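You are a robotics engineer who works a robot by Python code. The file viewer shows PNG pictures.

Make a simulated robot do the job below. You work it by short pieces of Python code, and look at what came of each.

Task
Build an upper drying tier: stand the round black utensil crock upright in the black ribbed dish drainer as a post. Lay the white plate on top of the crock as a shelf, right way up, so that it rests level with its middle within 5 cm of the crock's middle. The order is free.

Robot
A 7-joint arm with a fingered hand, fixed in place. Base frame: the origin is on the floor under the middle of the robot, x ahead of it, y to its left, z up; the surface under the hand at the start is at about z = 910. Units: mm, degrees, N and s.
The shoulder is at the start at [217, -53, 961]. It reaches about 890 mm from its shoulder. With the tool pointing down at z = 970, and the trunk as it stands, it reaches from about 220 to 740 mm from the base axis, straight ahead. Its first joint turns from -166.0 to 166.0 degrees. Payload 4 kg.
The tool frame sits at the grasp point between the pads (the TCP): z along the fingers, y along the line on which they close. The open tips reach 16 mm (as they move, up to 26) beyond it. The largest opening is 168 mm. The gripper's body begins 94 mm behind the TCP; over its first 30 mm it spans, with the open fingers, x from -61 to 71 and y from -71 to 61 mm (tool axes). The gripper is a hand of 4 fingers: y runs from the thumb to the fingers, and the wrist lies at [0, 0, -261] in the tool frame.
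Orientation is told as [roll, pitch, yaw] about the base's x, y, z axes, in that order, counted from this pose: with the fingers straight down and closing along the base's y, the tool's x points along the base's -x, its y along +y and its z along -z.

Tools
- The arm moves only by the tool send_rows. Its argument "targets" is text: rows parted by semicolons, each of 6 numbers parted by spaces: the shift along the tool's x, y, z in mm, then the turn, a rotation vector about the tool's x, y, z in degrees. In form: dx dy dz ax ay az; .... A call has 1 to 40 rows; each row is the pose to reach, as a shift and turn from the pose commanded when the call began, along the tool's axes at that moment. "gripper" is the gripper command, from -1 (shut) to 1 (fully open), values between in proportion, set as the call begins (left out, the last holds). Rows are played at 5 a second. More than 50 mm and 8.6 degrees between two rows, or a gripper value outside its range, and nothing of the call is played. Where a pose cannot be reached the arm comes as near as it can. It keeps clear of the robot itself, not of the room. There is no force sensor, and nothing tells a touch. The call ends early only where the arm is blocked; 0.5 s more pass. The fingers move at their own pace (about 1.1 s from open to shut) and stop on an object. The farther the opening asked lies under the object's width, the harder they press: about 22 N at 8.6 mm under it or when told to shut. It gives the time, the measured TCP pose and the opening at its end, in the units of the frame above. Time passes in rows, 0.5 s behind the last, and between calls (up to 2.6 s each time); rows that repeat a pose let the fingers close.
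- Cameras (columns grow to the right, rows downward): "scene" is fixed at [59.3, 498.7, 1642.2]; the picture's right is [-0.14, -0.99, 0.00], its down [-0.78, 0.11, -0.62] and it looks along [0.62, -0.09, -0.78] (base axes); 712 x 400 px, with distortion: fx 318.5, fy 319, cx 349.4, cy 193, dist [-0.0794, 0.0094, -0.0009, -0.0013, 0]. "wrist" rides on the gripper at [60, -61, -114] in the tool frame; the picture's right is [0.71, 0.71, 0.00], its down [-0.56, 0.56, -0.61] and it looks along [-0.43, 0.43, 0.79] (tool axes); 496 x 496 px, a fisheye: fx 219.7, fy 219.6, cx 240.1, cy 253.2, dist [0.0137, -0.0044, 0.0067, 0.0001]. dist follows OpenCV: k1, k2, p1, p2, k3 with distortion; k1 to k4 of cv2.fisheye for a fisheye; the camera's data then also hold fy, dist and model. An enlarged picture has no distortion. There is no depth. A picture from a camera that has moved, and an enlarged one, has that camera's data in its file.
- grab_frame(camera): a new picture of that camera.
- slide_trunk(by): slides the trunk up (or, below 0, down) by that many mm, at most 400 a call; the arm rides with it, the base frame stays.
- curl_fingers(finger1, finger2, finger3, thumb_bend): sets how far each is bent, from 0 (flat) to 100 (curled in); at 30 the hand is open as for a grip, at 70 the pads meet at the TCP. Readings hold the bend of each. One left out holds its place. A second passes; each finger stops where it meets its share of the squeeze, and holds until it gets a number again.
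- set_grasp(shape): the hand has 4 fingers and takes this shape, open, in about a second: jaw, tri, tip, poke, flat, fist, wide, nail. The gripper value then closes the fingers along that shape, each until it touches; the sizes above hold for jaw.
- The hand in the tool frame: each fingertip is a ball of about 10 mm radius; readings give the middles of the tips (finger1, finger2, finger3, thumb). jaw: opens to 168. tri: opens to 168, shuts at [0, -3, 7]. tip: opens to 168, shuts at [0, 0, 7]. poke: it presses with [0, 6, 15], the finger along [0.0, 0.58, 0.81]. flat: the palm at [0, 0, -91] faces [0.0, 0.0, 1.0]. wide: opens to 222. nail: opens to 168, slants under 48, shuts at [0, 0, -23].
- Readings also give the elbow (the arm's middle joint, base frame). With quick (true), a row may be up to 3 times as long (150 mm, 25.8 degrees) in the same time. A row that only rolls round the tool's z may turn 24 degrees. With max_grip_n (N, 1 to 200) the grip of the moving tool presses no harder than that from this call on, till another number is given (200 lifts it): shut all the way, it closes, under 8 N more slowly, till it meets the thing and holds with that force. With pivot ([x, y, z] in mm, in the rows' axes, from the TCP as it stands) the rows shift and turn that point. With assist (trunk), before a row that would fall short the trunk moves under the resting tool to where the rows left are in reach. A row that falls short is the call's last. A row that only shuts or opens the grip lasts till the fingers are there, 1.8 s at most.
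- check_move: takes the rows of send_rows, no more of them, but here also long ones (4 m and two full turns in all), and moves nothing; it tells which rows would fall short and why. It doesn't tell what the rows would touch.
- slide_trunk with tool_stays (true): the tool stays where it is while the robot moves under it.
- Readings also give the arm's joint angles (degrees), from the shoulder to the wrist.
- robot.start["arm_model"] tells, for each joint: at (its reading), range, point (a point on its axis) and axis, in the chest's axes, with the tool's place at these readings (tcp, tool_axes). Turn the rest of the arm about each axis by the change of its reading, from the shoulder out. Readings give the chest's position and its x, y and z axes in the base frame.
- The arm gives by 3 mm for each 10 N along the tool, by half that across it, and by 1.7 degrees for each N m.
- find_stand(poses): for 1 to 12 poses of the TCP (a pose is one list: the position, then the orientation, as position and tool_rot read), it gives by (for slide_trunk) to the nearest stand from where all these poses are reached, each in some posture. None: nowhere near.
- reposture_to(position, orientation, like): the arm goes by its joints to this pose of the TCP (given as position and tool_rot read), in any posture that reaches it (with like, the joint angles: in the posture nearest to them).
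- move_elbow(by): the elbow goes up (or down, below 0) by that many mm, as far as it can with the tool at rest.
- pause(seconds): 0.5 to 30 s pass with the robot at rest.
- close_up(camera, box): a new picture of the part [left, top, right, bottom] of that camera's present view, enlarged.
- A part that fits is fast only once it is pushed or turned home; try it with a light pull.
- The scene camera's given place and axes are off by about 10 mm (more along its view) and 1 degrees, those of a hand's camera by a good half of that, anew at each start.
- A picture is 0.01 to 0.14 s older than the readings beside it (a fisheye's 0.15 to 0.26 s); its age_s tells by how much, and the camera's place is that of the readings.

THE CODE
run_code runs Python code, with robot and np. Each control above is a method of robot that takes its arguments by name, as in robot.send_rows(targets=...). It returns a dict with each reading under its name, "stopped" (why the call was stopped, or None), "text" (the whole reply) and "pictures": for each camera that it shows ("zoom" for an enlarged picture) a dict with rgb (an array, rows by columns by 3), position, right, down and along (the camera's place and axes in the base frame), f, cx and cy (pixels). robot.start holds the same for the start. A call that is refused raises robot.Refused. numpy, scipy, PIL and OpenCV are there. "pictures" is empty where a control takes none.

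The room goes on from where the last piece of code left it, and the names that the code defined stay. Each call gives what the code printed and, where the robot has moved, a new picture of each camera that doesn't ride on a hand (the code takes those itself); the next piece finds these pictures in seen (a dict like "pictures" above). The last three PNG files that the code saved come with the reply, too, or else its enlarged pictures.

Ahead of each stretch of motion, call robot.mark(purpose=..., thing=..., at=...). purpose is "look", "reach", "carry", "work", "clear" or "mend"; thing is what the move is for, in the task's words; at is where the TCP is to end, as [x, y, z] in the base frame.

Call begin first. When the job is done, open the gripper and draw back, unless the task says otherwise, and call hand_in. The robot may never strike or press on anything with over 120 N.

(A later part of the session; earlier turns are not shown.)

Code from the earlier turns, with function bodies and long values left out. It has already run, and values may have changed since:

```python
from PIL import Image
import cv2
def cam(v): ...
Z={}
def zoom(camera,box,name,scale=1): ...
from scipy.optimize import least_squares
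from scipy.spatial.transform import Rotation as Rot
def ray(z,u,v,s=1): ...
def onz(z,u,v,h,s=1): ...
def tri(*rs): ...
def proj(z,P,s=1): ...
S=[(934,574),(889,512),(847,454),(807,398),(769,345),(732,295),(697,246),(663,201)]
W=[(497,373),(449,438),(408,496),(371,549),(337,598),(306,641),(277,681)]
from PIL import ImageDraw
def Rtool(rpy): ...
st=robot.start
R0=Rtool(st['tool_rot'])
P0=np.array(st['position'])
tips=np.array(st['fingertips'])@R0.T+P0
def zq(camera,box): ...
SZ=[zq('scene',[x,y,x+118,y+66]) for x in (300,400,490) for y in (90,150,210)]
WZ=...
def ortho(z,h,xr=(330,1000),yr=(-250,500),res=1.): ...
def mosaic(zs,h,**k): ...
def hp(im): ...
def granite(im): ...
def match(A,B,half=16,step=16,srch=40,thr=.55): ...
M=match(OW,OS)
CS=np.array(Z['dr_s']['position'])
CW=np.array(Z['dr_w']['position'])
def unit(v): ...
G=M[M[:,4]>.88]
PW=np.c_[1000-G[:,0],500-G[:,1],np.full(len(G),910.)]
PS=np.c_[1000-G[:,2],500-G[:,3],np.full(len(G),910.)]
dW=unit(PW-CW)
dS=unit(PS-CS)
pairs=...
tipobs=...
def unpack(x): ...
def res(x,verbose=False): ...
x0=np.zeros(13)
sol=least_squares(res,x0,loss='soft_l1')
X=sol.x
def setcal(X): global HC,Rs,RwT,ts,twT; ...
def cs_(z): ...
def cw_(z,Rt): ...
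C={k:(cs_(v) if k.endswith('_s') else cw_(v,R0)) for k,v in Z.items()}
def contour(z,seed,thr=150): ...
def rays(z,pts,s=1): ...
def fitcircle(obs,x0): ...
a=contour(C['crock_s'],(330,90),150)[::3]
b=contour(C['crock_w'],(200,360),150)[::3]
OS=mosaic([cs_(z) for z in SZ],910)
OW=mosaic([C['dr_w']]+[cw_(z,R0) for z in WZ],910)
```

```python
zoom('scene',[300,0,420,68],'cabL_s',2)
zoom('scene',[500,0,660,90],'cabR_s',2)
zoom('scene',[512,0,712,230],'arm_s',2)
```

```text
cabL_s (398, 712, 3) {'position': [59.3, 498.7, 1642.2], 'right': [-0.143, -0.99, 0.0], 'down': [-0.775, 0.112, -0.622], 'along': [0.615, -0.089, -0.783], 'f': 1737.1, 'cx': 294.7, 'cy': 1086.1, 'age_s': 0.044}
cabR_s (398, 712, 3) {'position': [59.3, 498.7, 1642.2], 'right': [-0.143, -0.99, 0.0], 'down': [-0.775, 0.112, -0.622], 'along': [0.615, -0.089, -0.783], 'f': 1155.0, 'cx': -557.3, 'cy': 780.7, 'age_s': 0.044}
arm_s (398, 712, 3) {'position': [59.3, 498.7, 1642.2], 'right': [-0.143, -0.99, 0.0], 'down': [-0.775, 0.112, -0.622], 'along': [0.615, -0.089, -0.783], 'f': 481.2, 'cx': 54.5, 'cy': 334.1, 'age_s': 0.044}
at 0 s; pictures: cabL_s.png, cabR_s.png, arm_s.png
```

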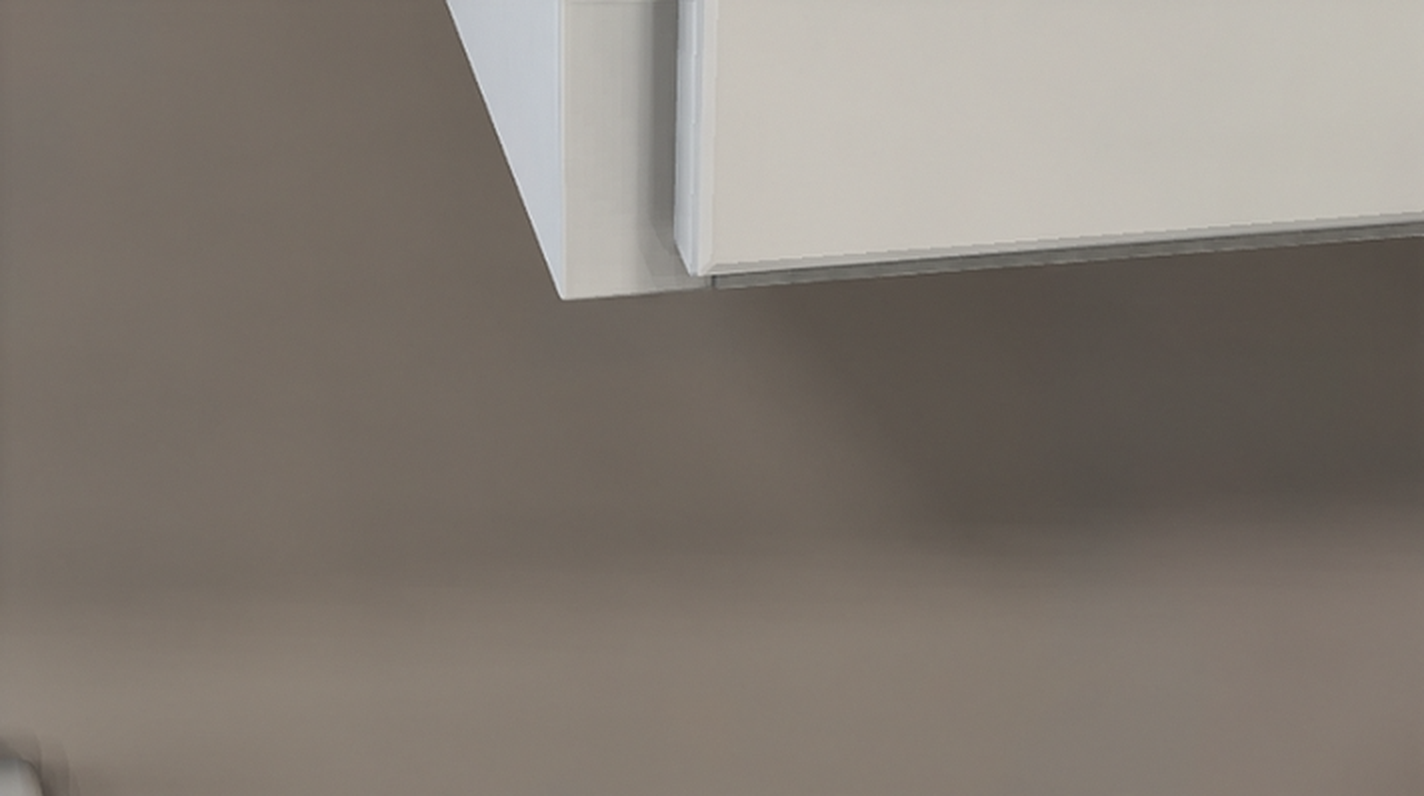

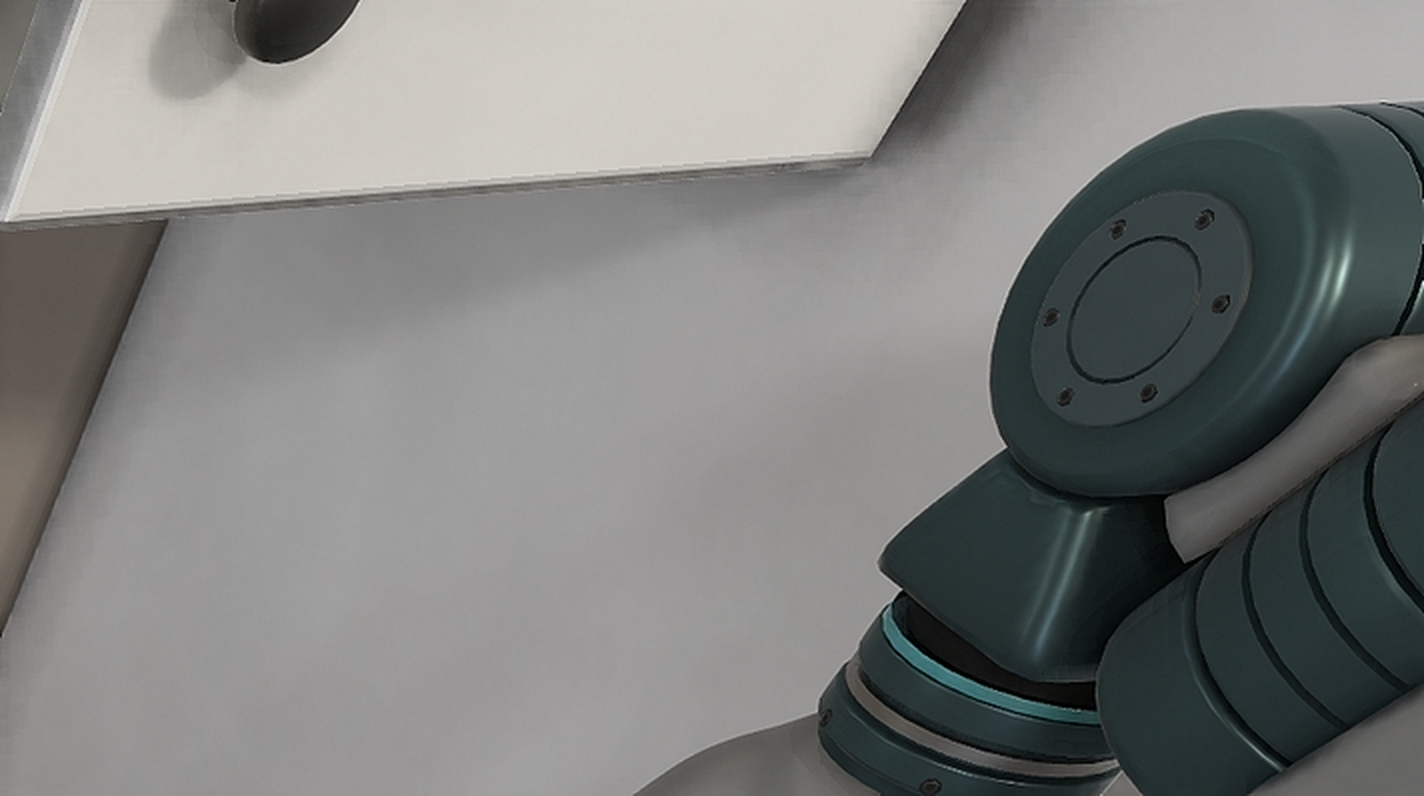

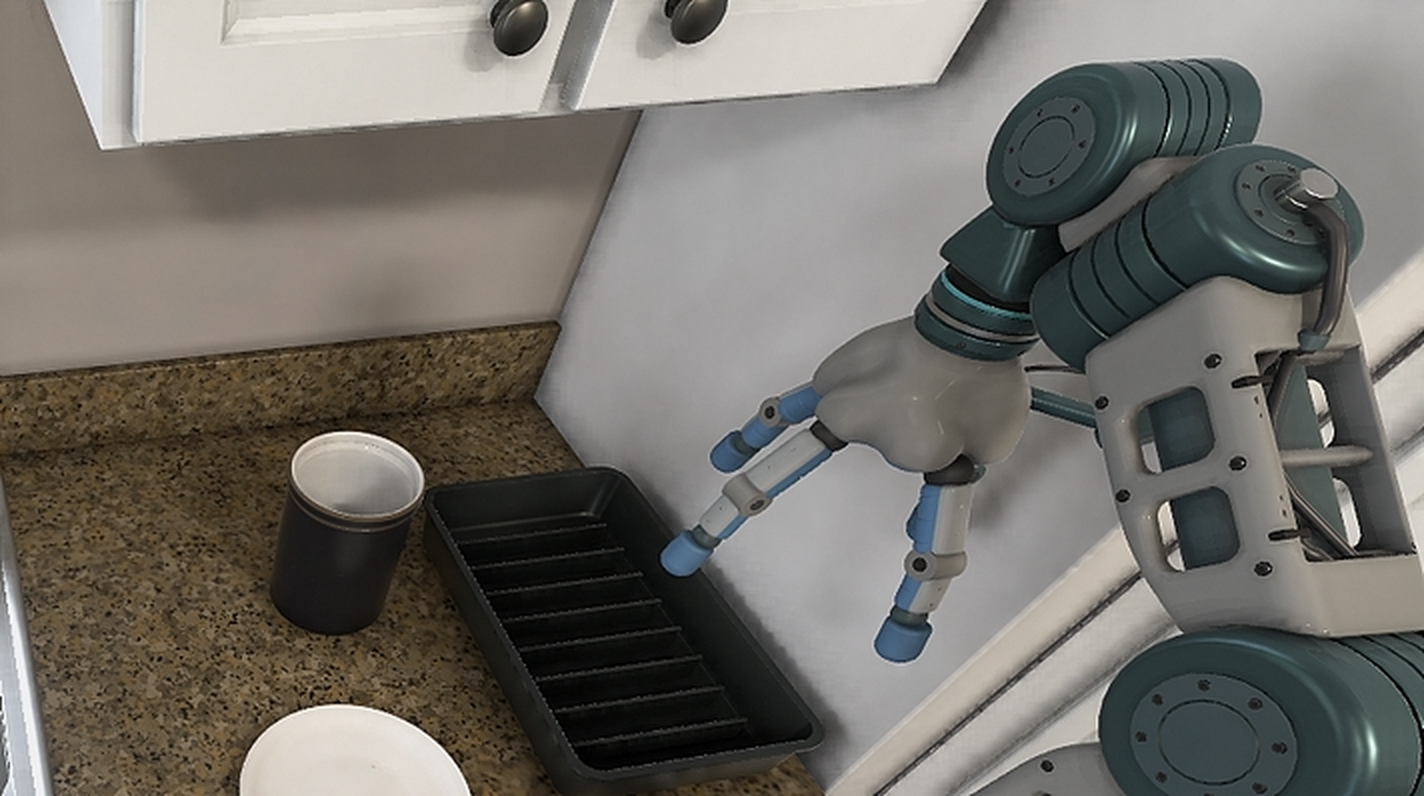

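```python
for k in('cabL_s','cabR_s','arm_s'): C[k]=cs_(Z[k])
def onp(z,u,v,ax,val,s=2):
    o,d=ray(z,u,v,s); return o+d*(val-o[ax])/d[ax]
print('wall/counter',onp(C['arm_s'],537,398,2,910),onp(C['dr_s'],600,55,2,910),onp(C['dr_s'],1088,730,2,910))
print('wall corner',onp(C['arm_s'],640,112,1,-210),onp(C['arm_s'],560,320,1,-210))
for y in(-210,-190,-170): print('door corner',y,onp(C['cabR_s'],872,156,1,y),'frame',onp(C['cabR_s'],862,165,1,y))
for x in (650,670,690):print('left corner',x,onp(C['cabL_s'],564,299,0,x),'knobs',onp(C['arm_s'],520,25,0,x-45),onp(C['arm_s'],698,15,0,x-45))
print('finger2',[onp(C['hand_s'],u,v,0,452.5)-P0 for u,v in[(595,322),(445,430),(370,508),(321,548)]])
print('finger1',[onp(C['hand_s'],u,v,1,-70.5)-P0 for u,v in[(815,388),(790,560),(742,655),(727,703)]])
print('wrist cap',onp(C['cabR_s'],1135,310,0,451.8),onp(C['cabR_s'],1135,310,2,1439.3))
# drainer rim
print('rim inner corner near-left',tri(ray(C['dr_s'],633,665,2),ray(C['dr_w'],810,607,2)))
for h in(965,970,975,980):
    print(h,'s',onz(C['dr_s'],480,420,h,2),onz(C['dr_s'],850,642,h,2),onz(C['dr_s'],500,118,h,2),'w',onz(C['dr_w'],700,720,h,2),onz(C['dr_w'],690,443,h,2))
```

```text
wall/counter [ 967.19 -213.4   910.  ] [ 865.18 -211.12  910.  ] [ 376.2 -204.5  910. ]
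wall corner [ 985.51 -210.   1237.03] [ 978.78 -210.   1011.34]
door corner -210 [ 688.64 -210.   1370.02] frame [ 690.04 -210.   1367.1 ]
door corner -190 [ 670.6  -190.   1377.67] frame [ 671.96 -190.   1374.83]
door corner -170 [ 652.56 -170.   1385.32] frame [ 653.88 -170.   1382.56]
left corner 650 [ 650.    393.53 1382.88] knobs [ 605.    171.27 1450.98] [ 605.    65.8 1450.5]
left corner 670 [ 670.    390.16 1374.28] knobs [ 625.    159.56 1444.16] [ 625.     50.27 1443.65]
left corner 690 [ 690.    386.78 1365.69] knobs [ 645.    147.85 1437.33] [ 645.     34.73 1436.81]
finger2 [array([ 0.6 , 43.13, 90.34]), array([ 0.6 , 73.79, 47.64]), array([ 0.6 , 83.43, 11.72]), array([ 0.6 , 93.4 , -7.16])]
finger1 [array([-45.27,  -0.6 ,  93.69]), array([-77.65,  -0.6 ,  48.16]), array([-88.17,  -0.6 ,  12.94]), array([-96.02,  -0.6 ,  -3.22])]
wrist cap [ 451.8   -31.21 1437.59] [ 448.42  -26.76 1439.3 ]
rim inner corner near-left (array([411.44,  24.34, 968.33]), [1.5, 1.5])
965 s [557.05  27.94 965.  ] [409.79 -77.06 965.  ] [762.09 -77.41 965.  ] w [496.3   36.24 965.  ] [404.98 -76.63 965.  ]
970 s [553.32  31.4  970.  ] [407.14 -72.82 970.  ] [756.84 -73.18 970.  ] w [494.71  33.72 970.  ] [404.79 -77.41 970.  ]
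975 s [549.58  34.85 975.  ] [404.5  -68.59 975.  ] [751.58 -68.94 975.  ] w [493.12  31.2  975.  ] [404.6 -78.2 975. ]
980 s [545.85  38.31 980.  ] [401.86 -64.35 980.  ] [746.33 -64.7  980.  ] w [491.53  28.67 980.  ] [404.42 -78.99 980.  ]
at 0 s; pictures: none, as the robot has not moved
```

```python
from scipy.interpolate import PchipInterpolator, CubicSpline
# wrist housing size
ax6=np.array([0.0677,0.9977,0]);Wc=np.array([451.8,-69.4,1439.3])
def dist_axis(z,u,v):
    o,d=ray(z,u,v,2);n=unit(np.cross(d,ax6));r=abs((Wc-o)@n)
    t=np.linalg.lstsq(np.c_[d,-ax6],Wc-o,rcond=None)[0]
    return round(r,1),round(t[1],1)
for uv in[(1100,62),(1170,60),(1225,58),(1250,72),(1262,105)]: print(uv,dist_axis(C['arm_s'],*uv))
def Rpose(az,tilt,yaw):
    # tool leaned by tilt (tips forward) in the vertical plane of azimuth az; yaw counted from that plane
    return (Rot.from_euler('z',az,degrees=True)*Rot.from_euler('y',-tilt,degrees=True)*Rot.from_euler('z',yaw,degrees=True)).as_matrix()@np.diag([-1,1,-1.])
CMD={'p':P0.copy(),'R':R0.copy()}
def plan(wps,speed=30,rspeed=6,ease=True,nmin=3):
    # wps: rows of x,y,z,az,tilt,yaw, the first being the present one
    w=np.array(wps,float)
    seg=np.maximum(np.linalg.norm(np.diff(w[:,:3],axis=0),axis=1)/speed,np.linalg.norm(np.c_[np.diff(w[:,3]+w[:,5]),np.diff(w[:,4])],axis=1)/rspeed)
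    s=np.r_[0,np.cumsum(seg)]
    f=PchipInterpolator(s,w,axis=0)
    n=max(nmin,int(np.ceil(s[-1]*(1.35 if ease else 1))))
    t=np.arange(1,n+1)/n
    if ease: t=.3*t+.7*(t*t*(3-2*t))
    return f(t*s[-1])
def rows(path,p0=None,R0_=None):
    p0=CMD['p'] if p0 is None else p0;Rc=CMD['R'] if R0_ is None else R0_
    out=[]
    for q in path:
        R=Rpose(*q[3:]);out.append(np.r_[Rc.T@(q[:3]-p0),Rot.from_matrix(Rc.T@R).as_rotvec(degrees=True)])
    return '; '.join(' '.join('%.2f'%v for v in r) for r in out)
def clear(q,L=110,r=45):
    R=Rpose(*q[3:]);w=q[:3]-261*R[:,2]
    az=np.arctan2(w[1]+53,w[0]-217);a=np.array([-np.sin(az),np.cos(az),0])
    best=1e9;kb=1e9
    for t in np.linspace(-L,42,12):
        c=w+a*t
        best=min(best,np.hypot(max(0,658-c[0]),max(0,1370-c[2]))-r)
        for k in([635,160,1444],[635,50,1444]): kb=min(kb,np.linalg.norm(c-k)-r-22)
    return round(best),round(kb)
for tilt in (15,20,24):
    print(tilt,[clear(np.array([*p,22,tilt,-45])) for p in [(620,125,1115),(660,142,1092),(680,150,1070),(689,153,1049),(675,150,1075),(645,140,1105),(615,110,1130)]])
```

```text
(1100, 62) (np.float64(31.7), np.float64(26.6))
(1170, 60) (np.float64(31.4), np.float64(-8.9))
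(1225, 58) (np.float64(31.3), np.float64(-36.9))
(1250, 72) (np.float64(25.2), np.float64(-53.9))
(1262, 105) (np.float64(11.3), np.float64(-69.1))
15 [(11, 25), (-15, 33), (3, 56), (24, 77), (-2, 50), (-13, 22), (19, 22)]
20 [(31, 44), (3, 44), (12, 62), (31, 83), (9, 57), (8, 36), (39, 42)]
24 [(47, 60), (20, 55), (24, 71), (41, 90), (22, 67), (25, 50), (55, 60)]
at 0 s; pictures: none, as the robot has not moved
```

```python
T=18
for q in [(620,125,1115),(660,142,1092),(680,150,1070),(689,153,1049),(675,150,1075),(645,140,1105),(615,110,1130)]: print(q,clear(np.array([*q,22,T,-45]),70,37))
path1=plan([[451.9,-69.9,1177.8,0,0,0],[540,40,1150,13,11,-43],[625,127,1115,22,T,-67+22]],speed=40,rspeed=7)
print(path1)
print(robot.check_move(targets=rows(path1))['text'])
allp=[path1[-1],[660,142,1092,22,T,-45],[689,153,1049,22,T,-45],[645,140,1105,22,T,-45],[600,60,1135,15,T,-45],[560,-70,1135,-2,T,-45],[560,-70,1080,-2,T,-45],[520,-60,1160,0,10,-45],[438,211,1020,0,0,-45],[438,211,918,0,0,-45],[438,211,1100,0,0,-45],[560,-70,1150,0,0,-45],[560,-70,1110,0,0,-45]]
print(robot.check_move(targets=rows(np.array(allp,float)))['text'])
```

```text
(620, 125, 1115) (47, 44)
(660, 142, 1092) (16, 47)
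(680, 150, 1070) (20, 67)
(689, 153, 1049) (37, 88)
(675, 150, 1075) (18, 62)
(645, 140, 1105) (24, 39)
(615, 110, 1130) (54, 42)
[[ 457.03  -62.41 1176.64    0.96    0.85   -4.86]
 [ 466.08  -49.8  1174.33    2.54    2.23  -12.58]
 [ 478.9   -32.89 1170.62    4.62    4.02  -21.84]
 [ 495.15  -12.55 1165.46    7.03    6.08  -31.05]
 [ 514.16   10.19 1159.04    9.66    8.27  -38.48]
 [ 534.88   34.16 1151.8    12.35   10.48  -42.62]
 [ 556.54   58.22 1143.85   14.98   12.58  -43.72]
 [ 578.59   81.22 1134.95   17.39   14.48  -44.42]
 [ 598.83  101.49 1126.37   19.46   16.08  -44.82]
 [ 614.99  117.31 1119.37   21.04   17.28  -44.97]
 [ 625.    127.   1115.     22.     18.    -45.  ]]
every row is in reach
fingertips at the last pose, as now bent (base frame): [[544.0, 166.0, 1089.0], [660.0, 212.0, 1130.0], [709.0, 91.0, 1130.0], [593.0, 44.0, 1089.0]]
every row is in reach
fingertips at the last pose, as now bent (base frame): [[494.0, -4.0, 1104.0], [625.0, -4.0, 1104.0], [625.0, -136.0, 1104.0], [494.0, -136.0, 1104.0]]
at 0 s; pictures: scene
```

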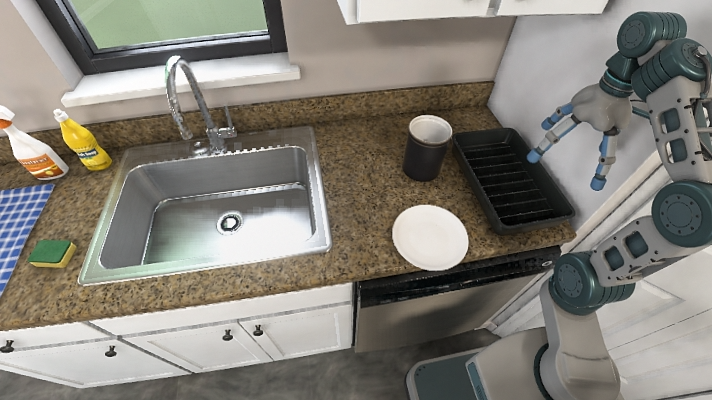

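```python
LOG=[]
def go(path,**k):
    r=robot.send_rows(targets=rows(path),**k)
    q=path[-1];CMD['p']=np.array(q[:3]);CMD['R']=Rpose(*q[3:]);CMD['q']=np.array(q)
    show(r);return r
def show(r):
    global last
    last=r
    print('stopped',r['stopped'],'pos',r['position'],'cmd',CMD['p'],'rot err',Rot.from_matrix(Rtool(r['tool_rot'])@CMD['R'].T).as_rotvec(degrees=True))
    print({k:r.get(k) for k in('clock','finger_gap','bend','fingertips','joint angles','elbow','trunk travel left (down, up)')})
    if r['stopped'] or 'short' in r['text']: print(r['text'])
def tipsbase(r): return np.array(r['fingertips'])@Rtool(r['tool_rot']).T+np.array(r['position'])
def wz(box,name,s=2):
    z=zoom('wrist',box,name,s);z['Rt']=Rtool(last['tool_rot']);C[name]=cw_(z,z['Rt']);return C[name]
def sz(box,name,s=2):
    z=zoom('scene',box,name,s);C[name]=cs_(z);return C[name]
def mark_pts(name,P,s=2,col='red',rad=3):
    im=Image.open(name+'.png');d=ImageDraw.Draw(im)
    for u,v in proj(C[name],P,s): d.ellipse([u-rad,v-rad,u+rad,v+rad],fill=col)
    im.save(name+'.png')
def circ(x,y,z,r,n=36):
    a=np.arange(n)*2*np.pi/n;return np.c_[x+r*np.cos(a),y+r*np.sin(a),np.full(n,z)]
robot.mark(purpose='reach',thing='round black utensil crock',at=[689,153,1049])
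r=go(path1)
wz([120,130,360,370],'w1');mark_pts('w1',circ(688.9,153,1070.2,59.1))
sz([370,0,600,200],'s1');mark_pts('s1',tipsbase(r))
```

```text
stopped None pos [624.7, 125.6, 1116.0] cmd [ 625.  127. 1115.] rot err [ 0.06 -0.    0.05]
{'clock': 2.8, 'finger_gap': 168.2, 'bend': [30.0, 30.0, 30.0, 30.0], 'fingertips': [[92.6, -0.9, 6.4], [-0.4, 93.3, 7.6], [-93.3, 0.1, 7.6], [-0.3, -92.6, 6.9]], 'joint angles': [22.1, -49.4, 13.0, 68.7, 9.5, 80.2, -49.4], 'elbow': [296.2, -18.1, 1287.4], 'trunk travel left (down, up)': [-525.0, 65.0]}
w1 (496, 496, 3) {'position': [516.6, 82.4, 1198.5], 'right': [-0.373, 0.928, -0.0], 'down': [0.521, 0.209, 0.828], 'along': [0.768, 0.308, -0.561], 'f': 361.7, 'cx': 248.2, 'cy': 256.1, 'age_s': 0.185}
s1 (398, 712, 3) {'position': [59.3, 498.7, 1642.2], 'right': [-0.143, -0.99, 0.0], 'down': [-0.775, 0.112, -0.622], 'along': [0.615, -0.089, -0.783], 'f': 584.0, 'cx': 86.5, 'cy': 383.7, 'age_s': 0.057}
at 3 s; pictures: scene, w1.png, s1.png
```

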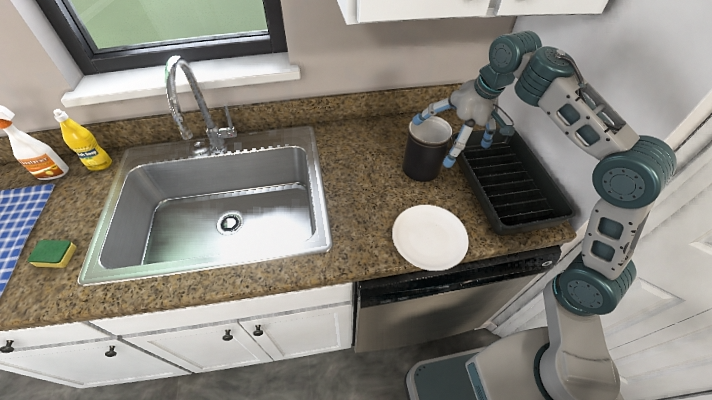

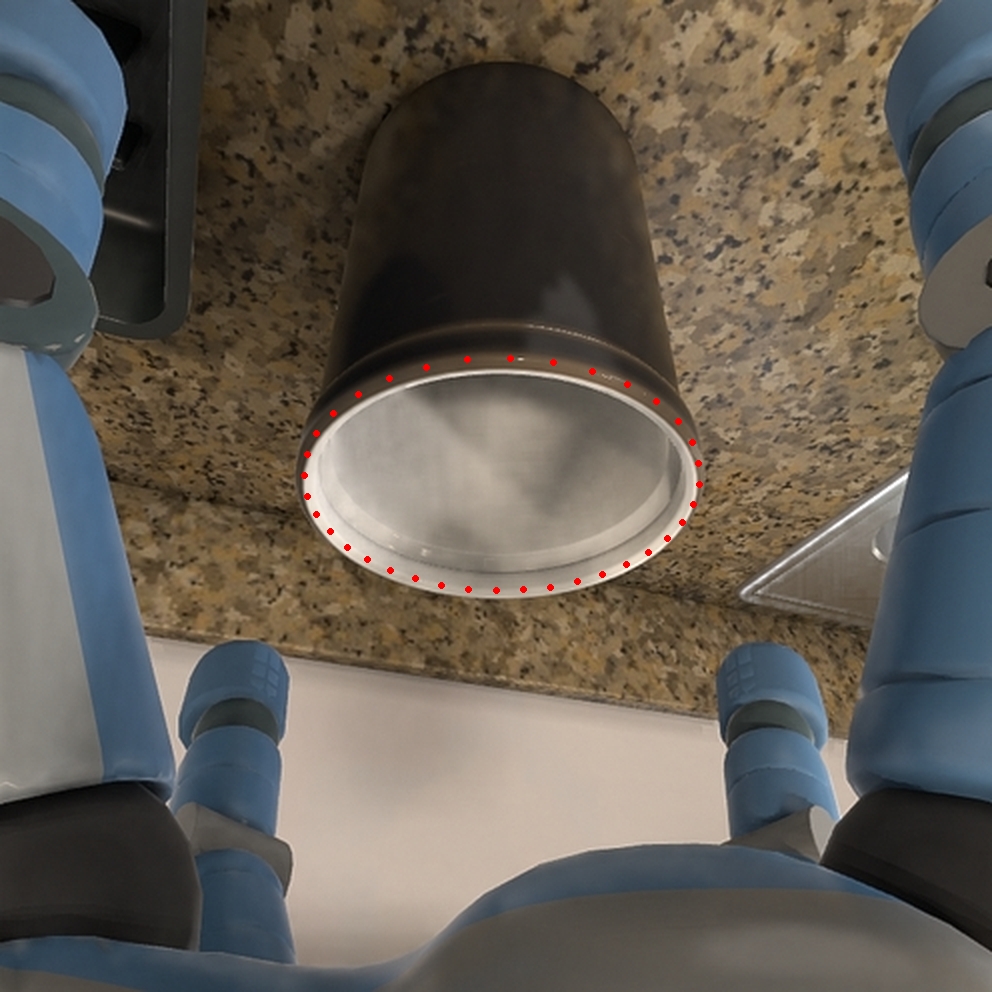

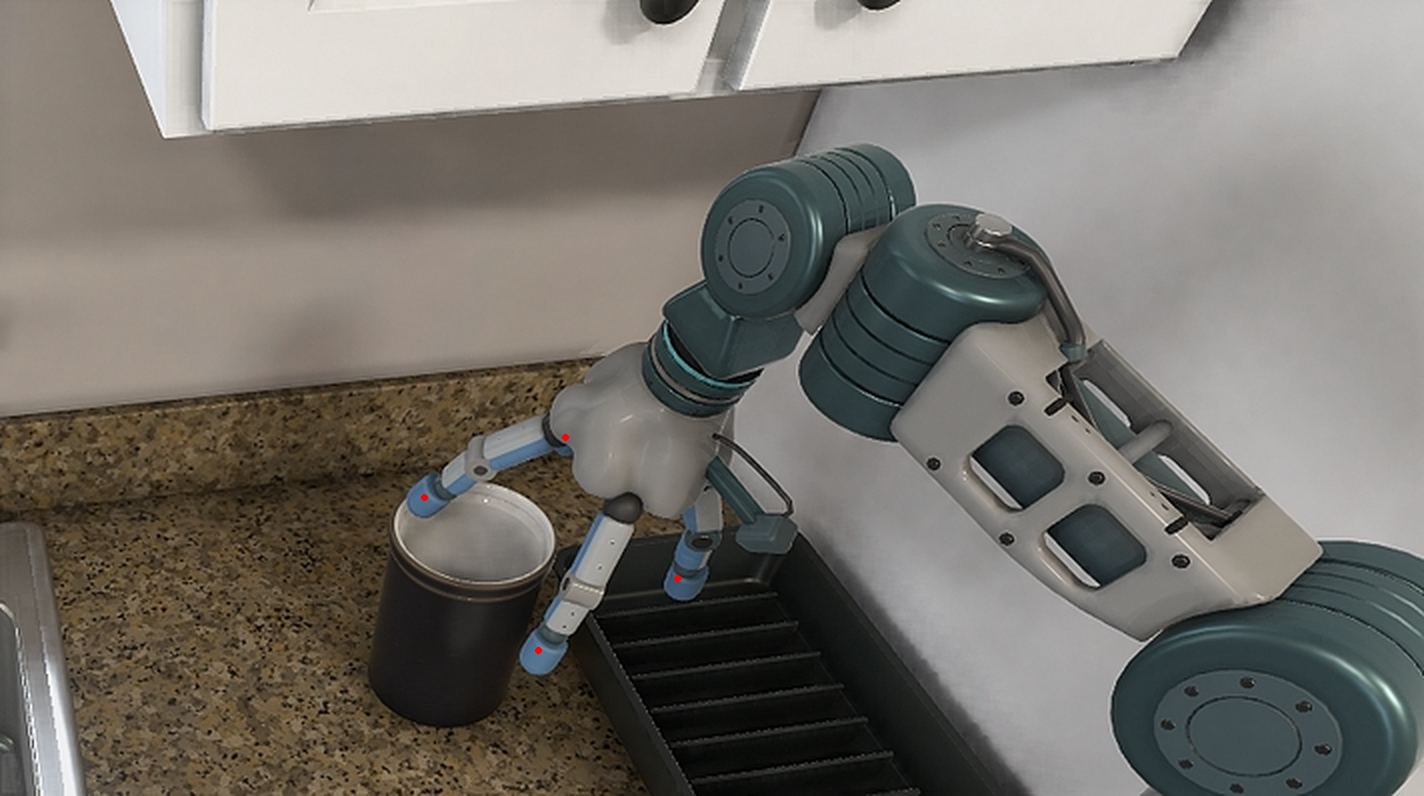

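```python
Rt1=Rtool(last['tool_rot'])
WZ1=[zq('wrist',[x,y,x+110,y+110]) for x,y in [(150,20),(230,20),(150,100),(240,100),(140,190),(250,190)]]
OS0=mosaic(SZ,910)
def texpairs(WZs,Rt):
    # match in corrected ortho views, return raw (uncorrected) rays
    cs=[cs_(z) for z in SZ];cw=[cw_(z,Rt) for z in WZs]
    A=mosaic(cw,910);B=mosaic(cs,910)
    m=match(A,B,srch=20,thr=.85)
    PW=np.c_[1000-m[:,0],500-m[:,1],np.full(len(m),910.)];PS=np.c_[1000-m[:,2],500-m[:,3],np.full(len(m),910.)]
    Rw=Rt@RwT@Rt.T
    print(len(m),'mean shift',np.median(PW-PS,axis=0))
    return dict(Rt=Rt,cw=np.array(WZs[0]['position']),dW=unit(PW-cw[0]['position'])@Rw,dS=unit(PS-cs[0]['position'])@Rs)
TEX=[dict(Rt=R0,cw=CW,dW=dW,dS=dS),texpairs(WZ1,Rt1)]
a=contour(Z['crock_s'],(330,90),150)[::12];b=contour(Z['crock_w'],(200,360),150)[::12]
c=contour(Z['w1'],(250,292),150)
c=cv2.convexHull(c.astype(np.int32))[:,0,:].astype(float);print(len(c),c.min(0),c.max(0))
RIM=[(None,CS,rays(Z['crock_s'],a)),(R0,CW,rays(Z['crock_w'],b)),(Rt1,np.array(Z['w1']['position']),rays(Z['w1'],c))]
def res2(x,verbose=False):
    Rs,ts,Rw,tw,h=unpack(x);RwT=R0.T@Rw@R0;twT=R0.T@tw;cs=CS+ts
    def hit(o,d,h): return o+d*((h-o[2])/d[:,2])[:,None]
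    out=[]
    for t in TEX:
        Rt=t['Rt'];e=(hit(cs,t['dS']@Rs.T,h)-hit(t['cw']+Rt@twT,t['dW']@(Rt@RwT@Rt.T).T,h))[:,:2]
        if verbose: print('tex',np.median(abs(e)))
        out.append(e.ravel()/(.15*np.sqrt(len(e))))
    out.append([(cs-CW-tw)@unit(np.cross(Rs@s,Rw@w))/1. for s,w in pairs])
    out.append(np.concatenate([np.cross(p-cs,Rs@d)/2.5 for p,d in tipobs]))
    for Rt,o,d in RIM:
        P=hit(cs,d@Rs.T,x[15]) if Rt is None else hit(o+Rt@twT,d@(Rt@RwT@Rt.T).T,x[15])
        e=np.hypot(P[:,0]-x[13],P[:,1]-x[14])-x[16]
        if verbose: print('rim',np.median(abs(e)))
        out.append(np.clip(e,-3,3)/(.25*np.sqrt(len(e))) if False else e/(.25*np.sqrt(len(e))))
    out.append(np.r_[x[0:3]/.8,x[3:6]/10,x[6:9]/.5,x[9:12]/4,(h-910)/4])
    return np.concatenate(out)
sol=least_squares(res2,np.r_[X,689,153,1070,59],loss='soft_l1');X2=sol.x;print(X2);res2(X2,True)
print(np.sqrt(np.diag(np.linalg.inv(sol.jac.T@sol.jac))))
```

```text
209 mean shift [4.63 1.4  0.  ]
4 [0. 0.] [495. 495.]
[   0.25   -0.33   -1.29   53.63  -82.3   -40.6    -0.08   -0.3    -0.01   45.97  -29.6   -21.08  912.59  921.97   21.1  1177.49  368.24]
tex 0.21694968090102407
tex 0.28650806628030523
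rim 34.97535102881753
rim 17.741020275707797
rim 0.3957515088587513
[ 0.17  0.07  0.09 20.73 20.14 16.2   0.07  0.07  0.15 14.24  9.15  9.19  5.1  22.71 12.39  7.99 24.23]
at 3 s; pictures: 042_zoom.png, 043_zoom.png, 044_zoom.png
```

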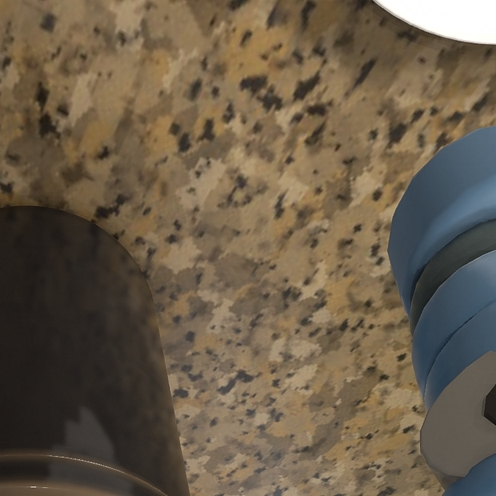

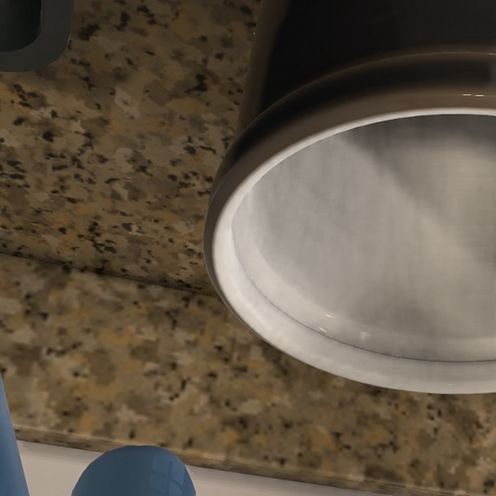

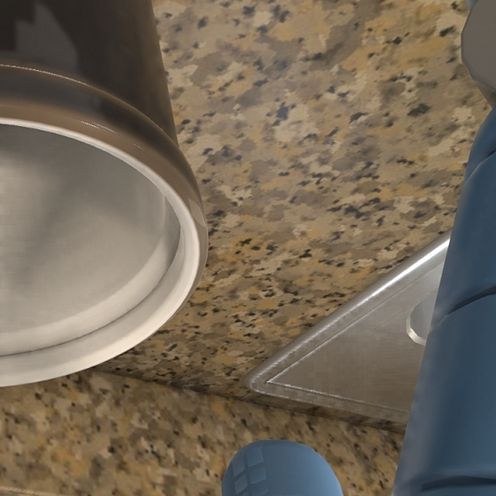

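```python
def trace(z,cx,cy,a,b,rng=.14,n=48):
    g=cv2.GaussianBlur(z['rgb'][...,2].astype(np.float32),(0,0),.7);pts=[]
    from scipy.ndimage import map_coordinates
    for t in np.arange(n)*2*np.pi/n:
        s=np.linspace(1-rng,1+rng,200);u=cx+a*s*np.cos(t);v=cy+b*s*np.sin(t)
        p=map_coordinates(g,[v,u],order=1);k=np.argmin(np.gradient(cv2.GaussianBlur(p[:,None],(0,0),4)[:,0]))
        pts.append((u[k],v[k]))
    return np.array(pts)
c=trace(Z['w1'],250.5,241.5,98,57,.07)
RIM[2]=(Rt1,np.array(Z['w1']['position']),rays(Z['w1'],c))
sol=least_squares(res2,np.r_[X,689,153,1070,59],loss='soft_l1');X2=sol.x;print(X2);res2(X2,True)
print(np.sqrt(np.diag(np.linalg.inv(sol.jac.T@sol.jac))))
```

```text
[   0.11   -0.51   -1.23  -12.91  -19.76   -1.4    -0.26   -0.43    0.04    2.2    -4.84   -0.03  909.38  689.12  145.5  1071.58   59.34]
tex 0.2773503605370138
tex 0.33231435016733357
rim 0.23047984586724368
rim 0.4696041774889963
rim 0.31506771171724424
[0.12 0.08 0.08 4.   4.32 3.7  0.05 0.08 0.11 2.72 2.39 2.55 2.48 2.17 2.94 2.39 0.32]
at 3 s; pictures: none, as the robot has not moved
```

```python
z=sz([405,85,515,175],'s1b');tb1=tipsbase(last);mark_pts('s1b',tb1)
z=wz([70,100,420,350],'w1b');mark_pts('w1b',tb1)
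print(proj(C['s1b'],tb1,2))
```

```text
s1b (398, 712, 3) {'position': [59.3, 498.7, 1642.2], 'right': [-0.143, -0.99, 0.0], 'down': [-0.775, 0.112, -0.622], 'along': [0.615, -0.089, -0.783], 'f': 1359.1, 'cx': -128.4, 'cy': 474.6, 'age_s': 0.057}
w1b (496, 496, 3) {'position': [516.6, 82.4, 1198.5], 'right': [-0.373, 0.928, -0.0], 'down': [0.521, 0.209, 0.828], 'along': [0.768, 0.308, -0.561], 'f': 193.3, 'cx': 236.0, 'cy': 298.6, 'age_s': 0.185}
[[593.65 675.88]
 [328.2  321.18]
 [656.64 181.02]
 [916.44 509.78]]
at 3 s; pictures: s1b.png, w1b.png
```

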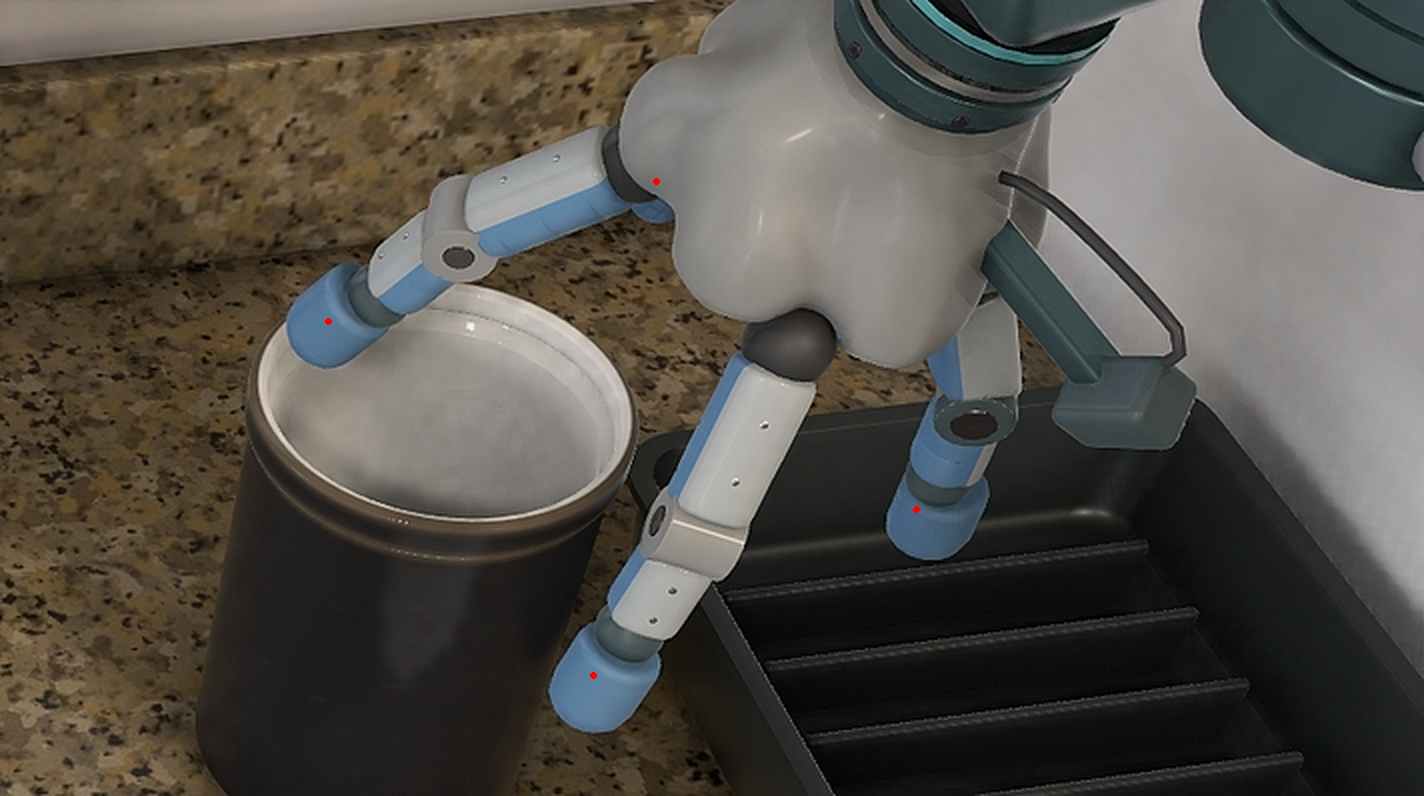

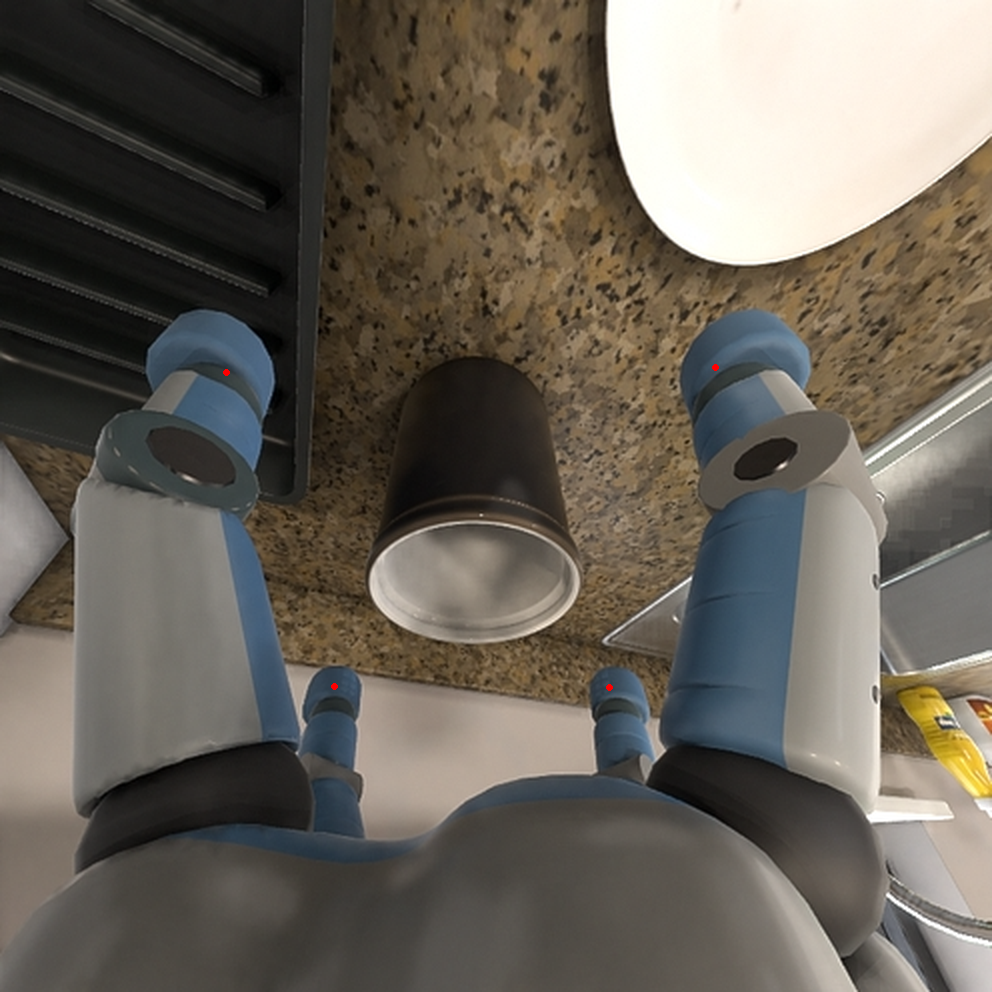

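```python
ft=np.array(st['fingertips']);rad=unit(ft*[1,1,0])
P1=np.array(last['position'])
VIEW=[(R0,P0),(Rt1,P1)]
TO=[(0,0,ray(Z['hand_s'],731,698,2)[1]),(0,1,ray(Z['hand_s'],331,540,2)[1]),(0,2,ray(Z['hand_s'],412,354,2)[1]),
    (1,0,ray(Z['s1b'],604,678,2)[1]),(1,1,ray(Z['s1b'],335,317,2)[1]),(1,3,ray(Z['s1b'],938,510,2)[1])]
TW=[(0,ray(Z['hand_w'],744,370,2)[1]),(1,ray(Z['hand_w'],617,692,2)[1]),(2,ray(Z['hand_w'],333,692,2)[1]),(3,ray(Z['hand_w'],211,371,2)[1])]
ideal=np.array([[94,0,7],[0,94,7],[-94,0,7],[0,-94,7.]])
def res3(x,verbose=False):
    Rs,ts,Rw,tw,h=unpack(x);RwT=R0.T@Rw@R0;twT=R0.T@tw;cs=CS+ts
    def hit(o,d,h): return o+d*((h-o[2])/d[:,2])[:,None]
    def wc(i,o,d):
        Rt,P=VIEW[i];e=x[19+6*i:25+6*i];E=Rot.from_rotvec(e[:3],degrees=True).as_matrix()
        return P+e[3:]+E@(o+Rt@twT-P),d@(E@Rt@RwT@Rt.T).T
    out=[]
    for i,t in enumerate(TEX):
        e=(hit(cs,t['dS']@Rs.T,h)-hit(*wc(i,t['cw'],t['dW']),h))[:,:2]
        if verbose: print('tex',np.median(abs(e)))
        out.append(e.ravel()/(.1*np.sqrt(len(e))))
    out.append([(cs-wc(0,CW,w)[0])@unit(np.cross(Rs@s,wc(0,CW,w)[1]))/1. for s,w in pairs])
    vt=ideal+unit(ideal*[1,1,0])*x[17]+[0,0,x[18]]
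    e=np.concatenate([np.cross(VIEW[i][0]@vt[k]+VIEW[i][1]-cs,Rs@d) for i,k,d in TO]);out.append(e/1.5)
    e2=np.concatenate([np.cross(R0@vt[k]+P0-CW-tw,Rw@d) for k,d in TW]);out.append(e2/1.5)
    if verbose: print('tips',e,e2)
    for i,(Rt,o,d) in enumerate(RIM):
        P=hit(cs,d@Rs.T,x[15]) if Rt is None else hit(*wc(i-1,o,d),x[15])
        e=np.hypot(P[:,0]-x[13],P[:,1]-x[14])-x[16]
        if verbose: print('rim',np.median(abs(e)))
        out.append(e/(.25*np.sqrt(len(e))))
    out.append(np.r_[x[0:3]/.8,x[3:6]/10,x[6:9]/.5,x[9:12]/4,(h-910)/4,(x[17]-3)/3,(x[18]+2)/4,x[19:]/np.tile([.15,.15,.15,.7,.7,.7],2)])
    return np.concatenate(out)
sol=least_squares(res3,np.r_[X,689,153,1070,59,3,-2,np.zeros(12)],loss='soft_l1');X3=sol.x;print(X3);res3(X3,True)
print(np.sqrt(np.diag(np.linalg.inv(sol.jac.T@sol.jac))))
```

```text
[  -0.18   -0.31   -1.92   -4.58   -1.27   -0.12   -0.2    -0.3    -0.38    2.84    3.95   -0.74  910.07  692.48  152.82 1071.17   59.38    0.91   -6.25
    0.12   -0.06   -0.      0.11    0.01    0.18   -0.13    0.24   -0.04   -0.45    0.11   -0.93]
tex 0.07712128539608898
tex 0.07074123765809759
tips [-0.67 -0.26 -0.11 -1.09 -0.54 -0.38  0.63 -0.05  0.73 -0.35 -0.88  0.22 -0.04 -0.22  0.07 -0.01  0.03 -0.03] [ 1.66  1.41  0.18 -2.1   1.39  0.77 -1.03  1.91 -0.43 -0.72 -0.73 -0.13]
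rim 0.17829805373552787
rim 0.2541301113916248
rim 0.2003318364922997
[0.09 0.06 0.21 2.44 3.14 2.32 0.16 0.15 0.21 1.07 0.96 2.2  2.91 1.39 1.07 2.52 0.28 0.75 2.55 0.16 0.15 0.11 0.63 0.65 0.65 0.15 0.16 0.11 0.76 0.62 0.75]
at 3 s; pictures: none, as the robot has not moved
```

```python
setcal(X3)
path2=plan([CMD['q'],[662,141,1090,24,17.5,-45],[683,149,1069,25,16,-45],[692,152.6,1050,25,15,-45]],speed=18)
for q in path2:
    tp=ideal@Rpose(*q[3:]).T+q[:3]
    print(q,clear(q,70,37),np.hypot(tp[:,0]-692.5,tp[:,1]-152.8),tp[:,2])
print(robot.check_move(targets=rows(path2))['text'])
```

```text
[ 630.65  129.13 1111.93   22.32   17.99  -45.  ] (37, 40) [144.32  68.07  64.88 142.84] [1084.74 1125.8  1125.8  1084.74]
[ 640.12  132.71 1106.17   22.85   17.91  -45.  ] (28, 40) [135.61  68.93  65.31 133.81] [1079.07 1119.95 1119.95 1079.07]
[ 651.72  137.1  1098.1    23.47   17.73  -45.  ] (19, 43) [125.13  71.7   68.2  123.16] [1071.19 1111.67 1111.67 1071.19]
[ 663.94  141.74 1088.39   24.1    17.44  -45.  ] (13, 49) [114.34  76.47  73.71 112.51] [1061.79 1101.63 1101.63 1061.79]
[ 675.9   146.26 1077.63   24.78   16.65  -45.  ] (11, 57) [104.28  82.75  81.09 102.96] [1051.88 1089.97 1089.97 1051.88]
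[ 684.56  149.61 1066.53   25.     15.85  -45.  ] (16, 68) [97.27 88.12 87.41 96.63] [1041.64 1077.95 1077.95 1041.64]
[ 689.65  151.64 1056.38   25.     15.31  -45.  ] (25, 79) [93.31 91.61 91.39 93.09] [1032.08 1067.18 1067.18 1032.08]
[ 692.   152.6 1050.    25.    15.   -45. ] (31, 84) [91.55 93.32 93.28 91.51] [1026.04 1060.44 1060.44 1026.04]
every row is in reach
fingertips at the last pose, as now bent (base frame): [[608.0, 186.0, 1027.0], [723.0, 240.0, 1061.0], [778.0, 121.0, 1061.0], [663.0, 67.0, 1027.0]]
at 3 s; pictures: scene
```

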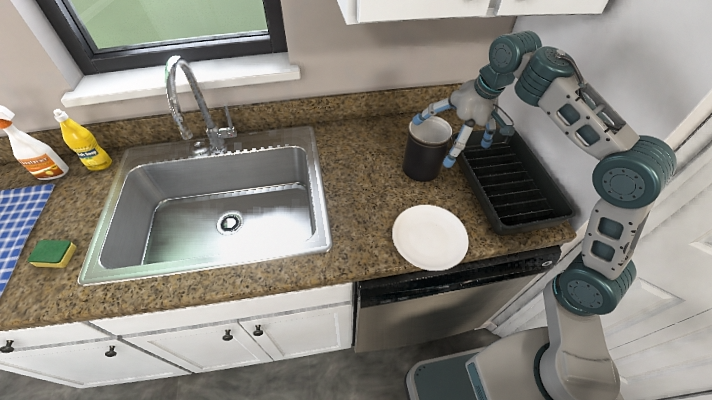

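```python
path2=plan([CMD['q'],[655,138,1086,24,18,-45],[679,147.5,1064,25,17,-45],[692,152.6,1049,25,15,-45]],speed=18)
print([clear(q,70,37) for q in path2])
r=go(path2)
z=sz([385,70,515,190],'s2');mark_pts('s2',tipsbase(r))
z=wz([70,60,420,350],'w2');mark_pts('w2',circ(692.5,152.8,1071.2,59.4))
```

```text
[(38, 42), (32, 45), (26, 50), (23, 57), (21, 64), (24, 73), (28, 81), (32, 85)]
stopped None pos [690.3, 153.4, 1054.5] cmd [ 692.   152.6 1049. ] rot err [ 1.4  -0.92  0.1 ]
{'clock': 4.8, 'finger_gap': 168.3, 'bend': [30.0, 25.0, 30.0, 30.0], 'fingertips': [[92.6, -0.9, 6.4], [-0.5, 100.5, 3.2], [-93.3, 0.1, 7.6], [-0.3, -92.6, 6.9]], 'joint angles': [20.2, -42.2, 30.5, 55.5, -8.3, 77.6, -39.7], 'elbow': [369.4, 5.8, 1249.2], 'trunk travel left (down, up)': [-525.0, 65.0]}
s2 (398, 712, 3) {'position': [59.3, 498.7, 1642.2], 'right': [-0.143, -0.99, 0.0], 'down': [-0.775, 0.112, -0.622], 'along': [0.615, -0.089, -0.783], 'f': 1020.1, 'cx': 23.8, 'cy': 407.0, 'age_s': 0.081}
w2 (496, 496, 3) {'position': [585.8, 103.9, 1140.5], 'right': [-0.423, 0.906, 0.019], 'down': [0.531, 0.232, 0.815], 'along': [0.734, 0.355, -0.58], 'f': 115.7, 'cx': 247.8, 'cy': 247.8, 'age_s': 0.176}
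at 5 s; pictures: scene, s2.png, w2.png
```

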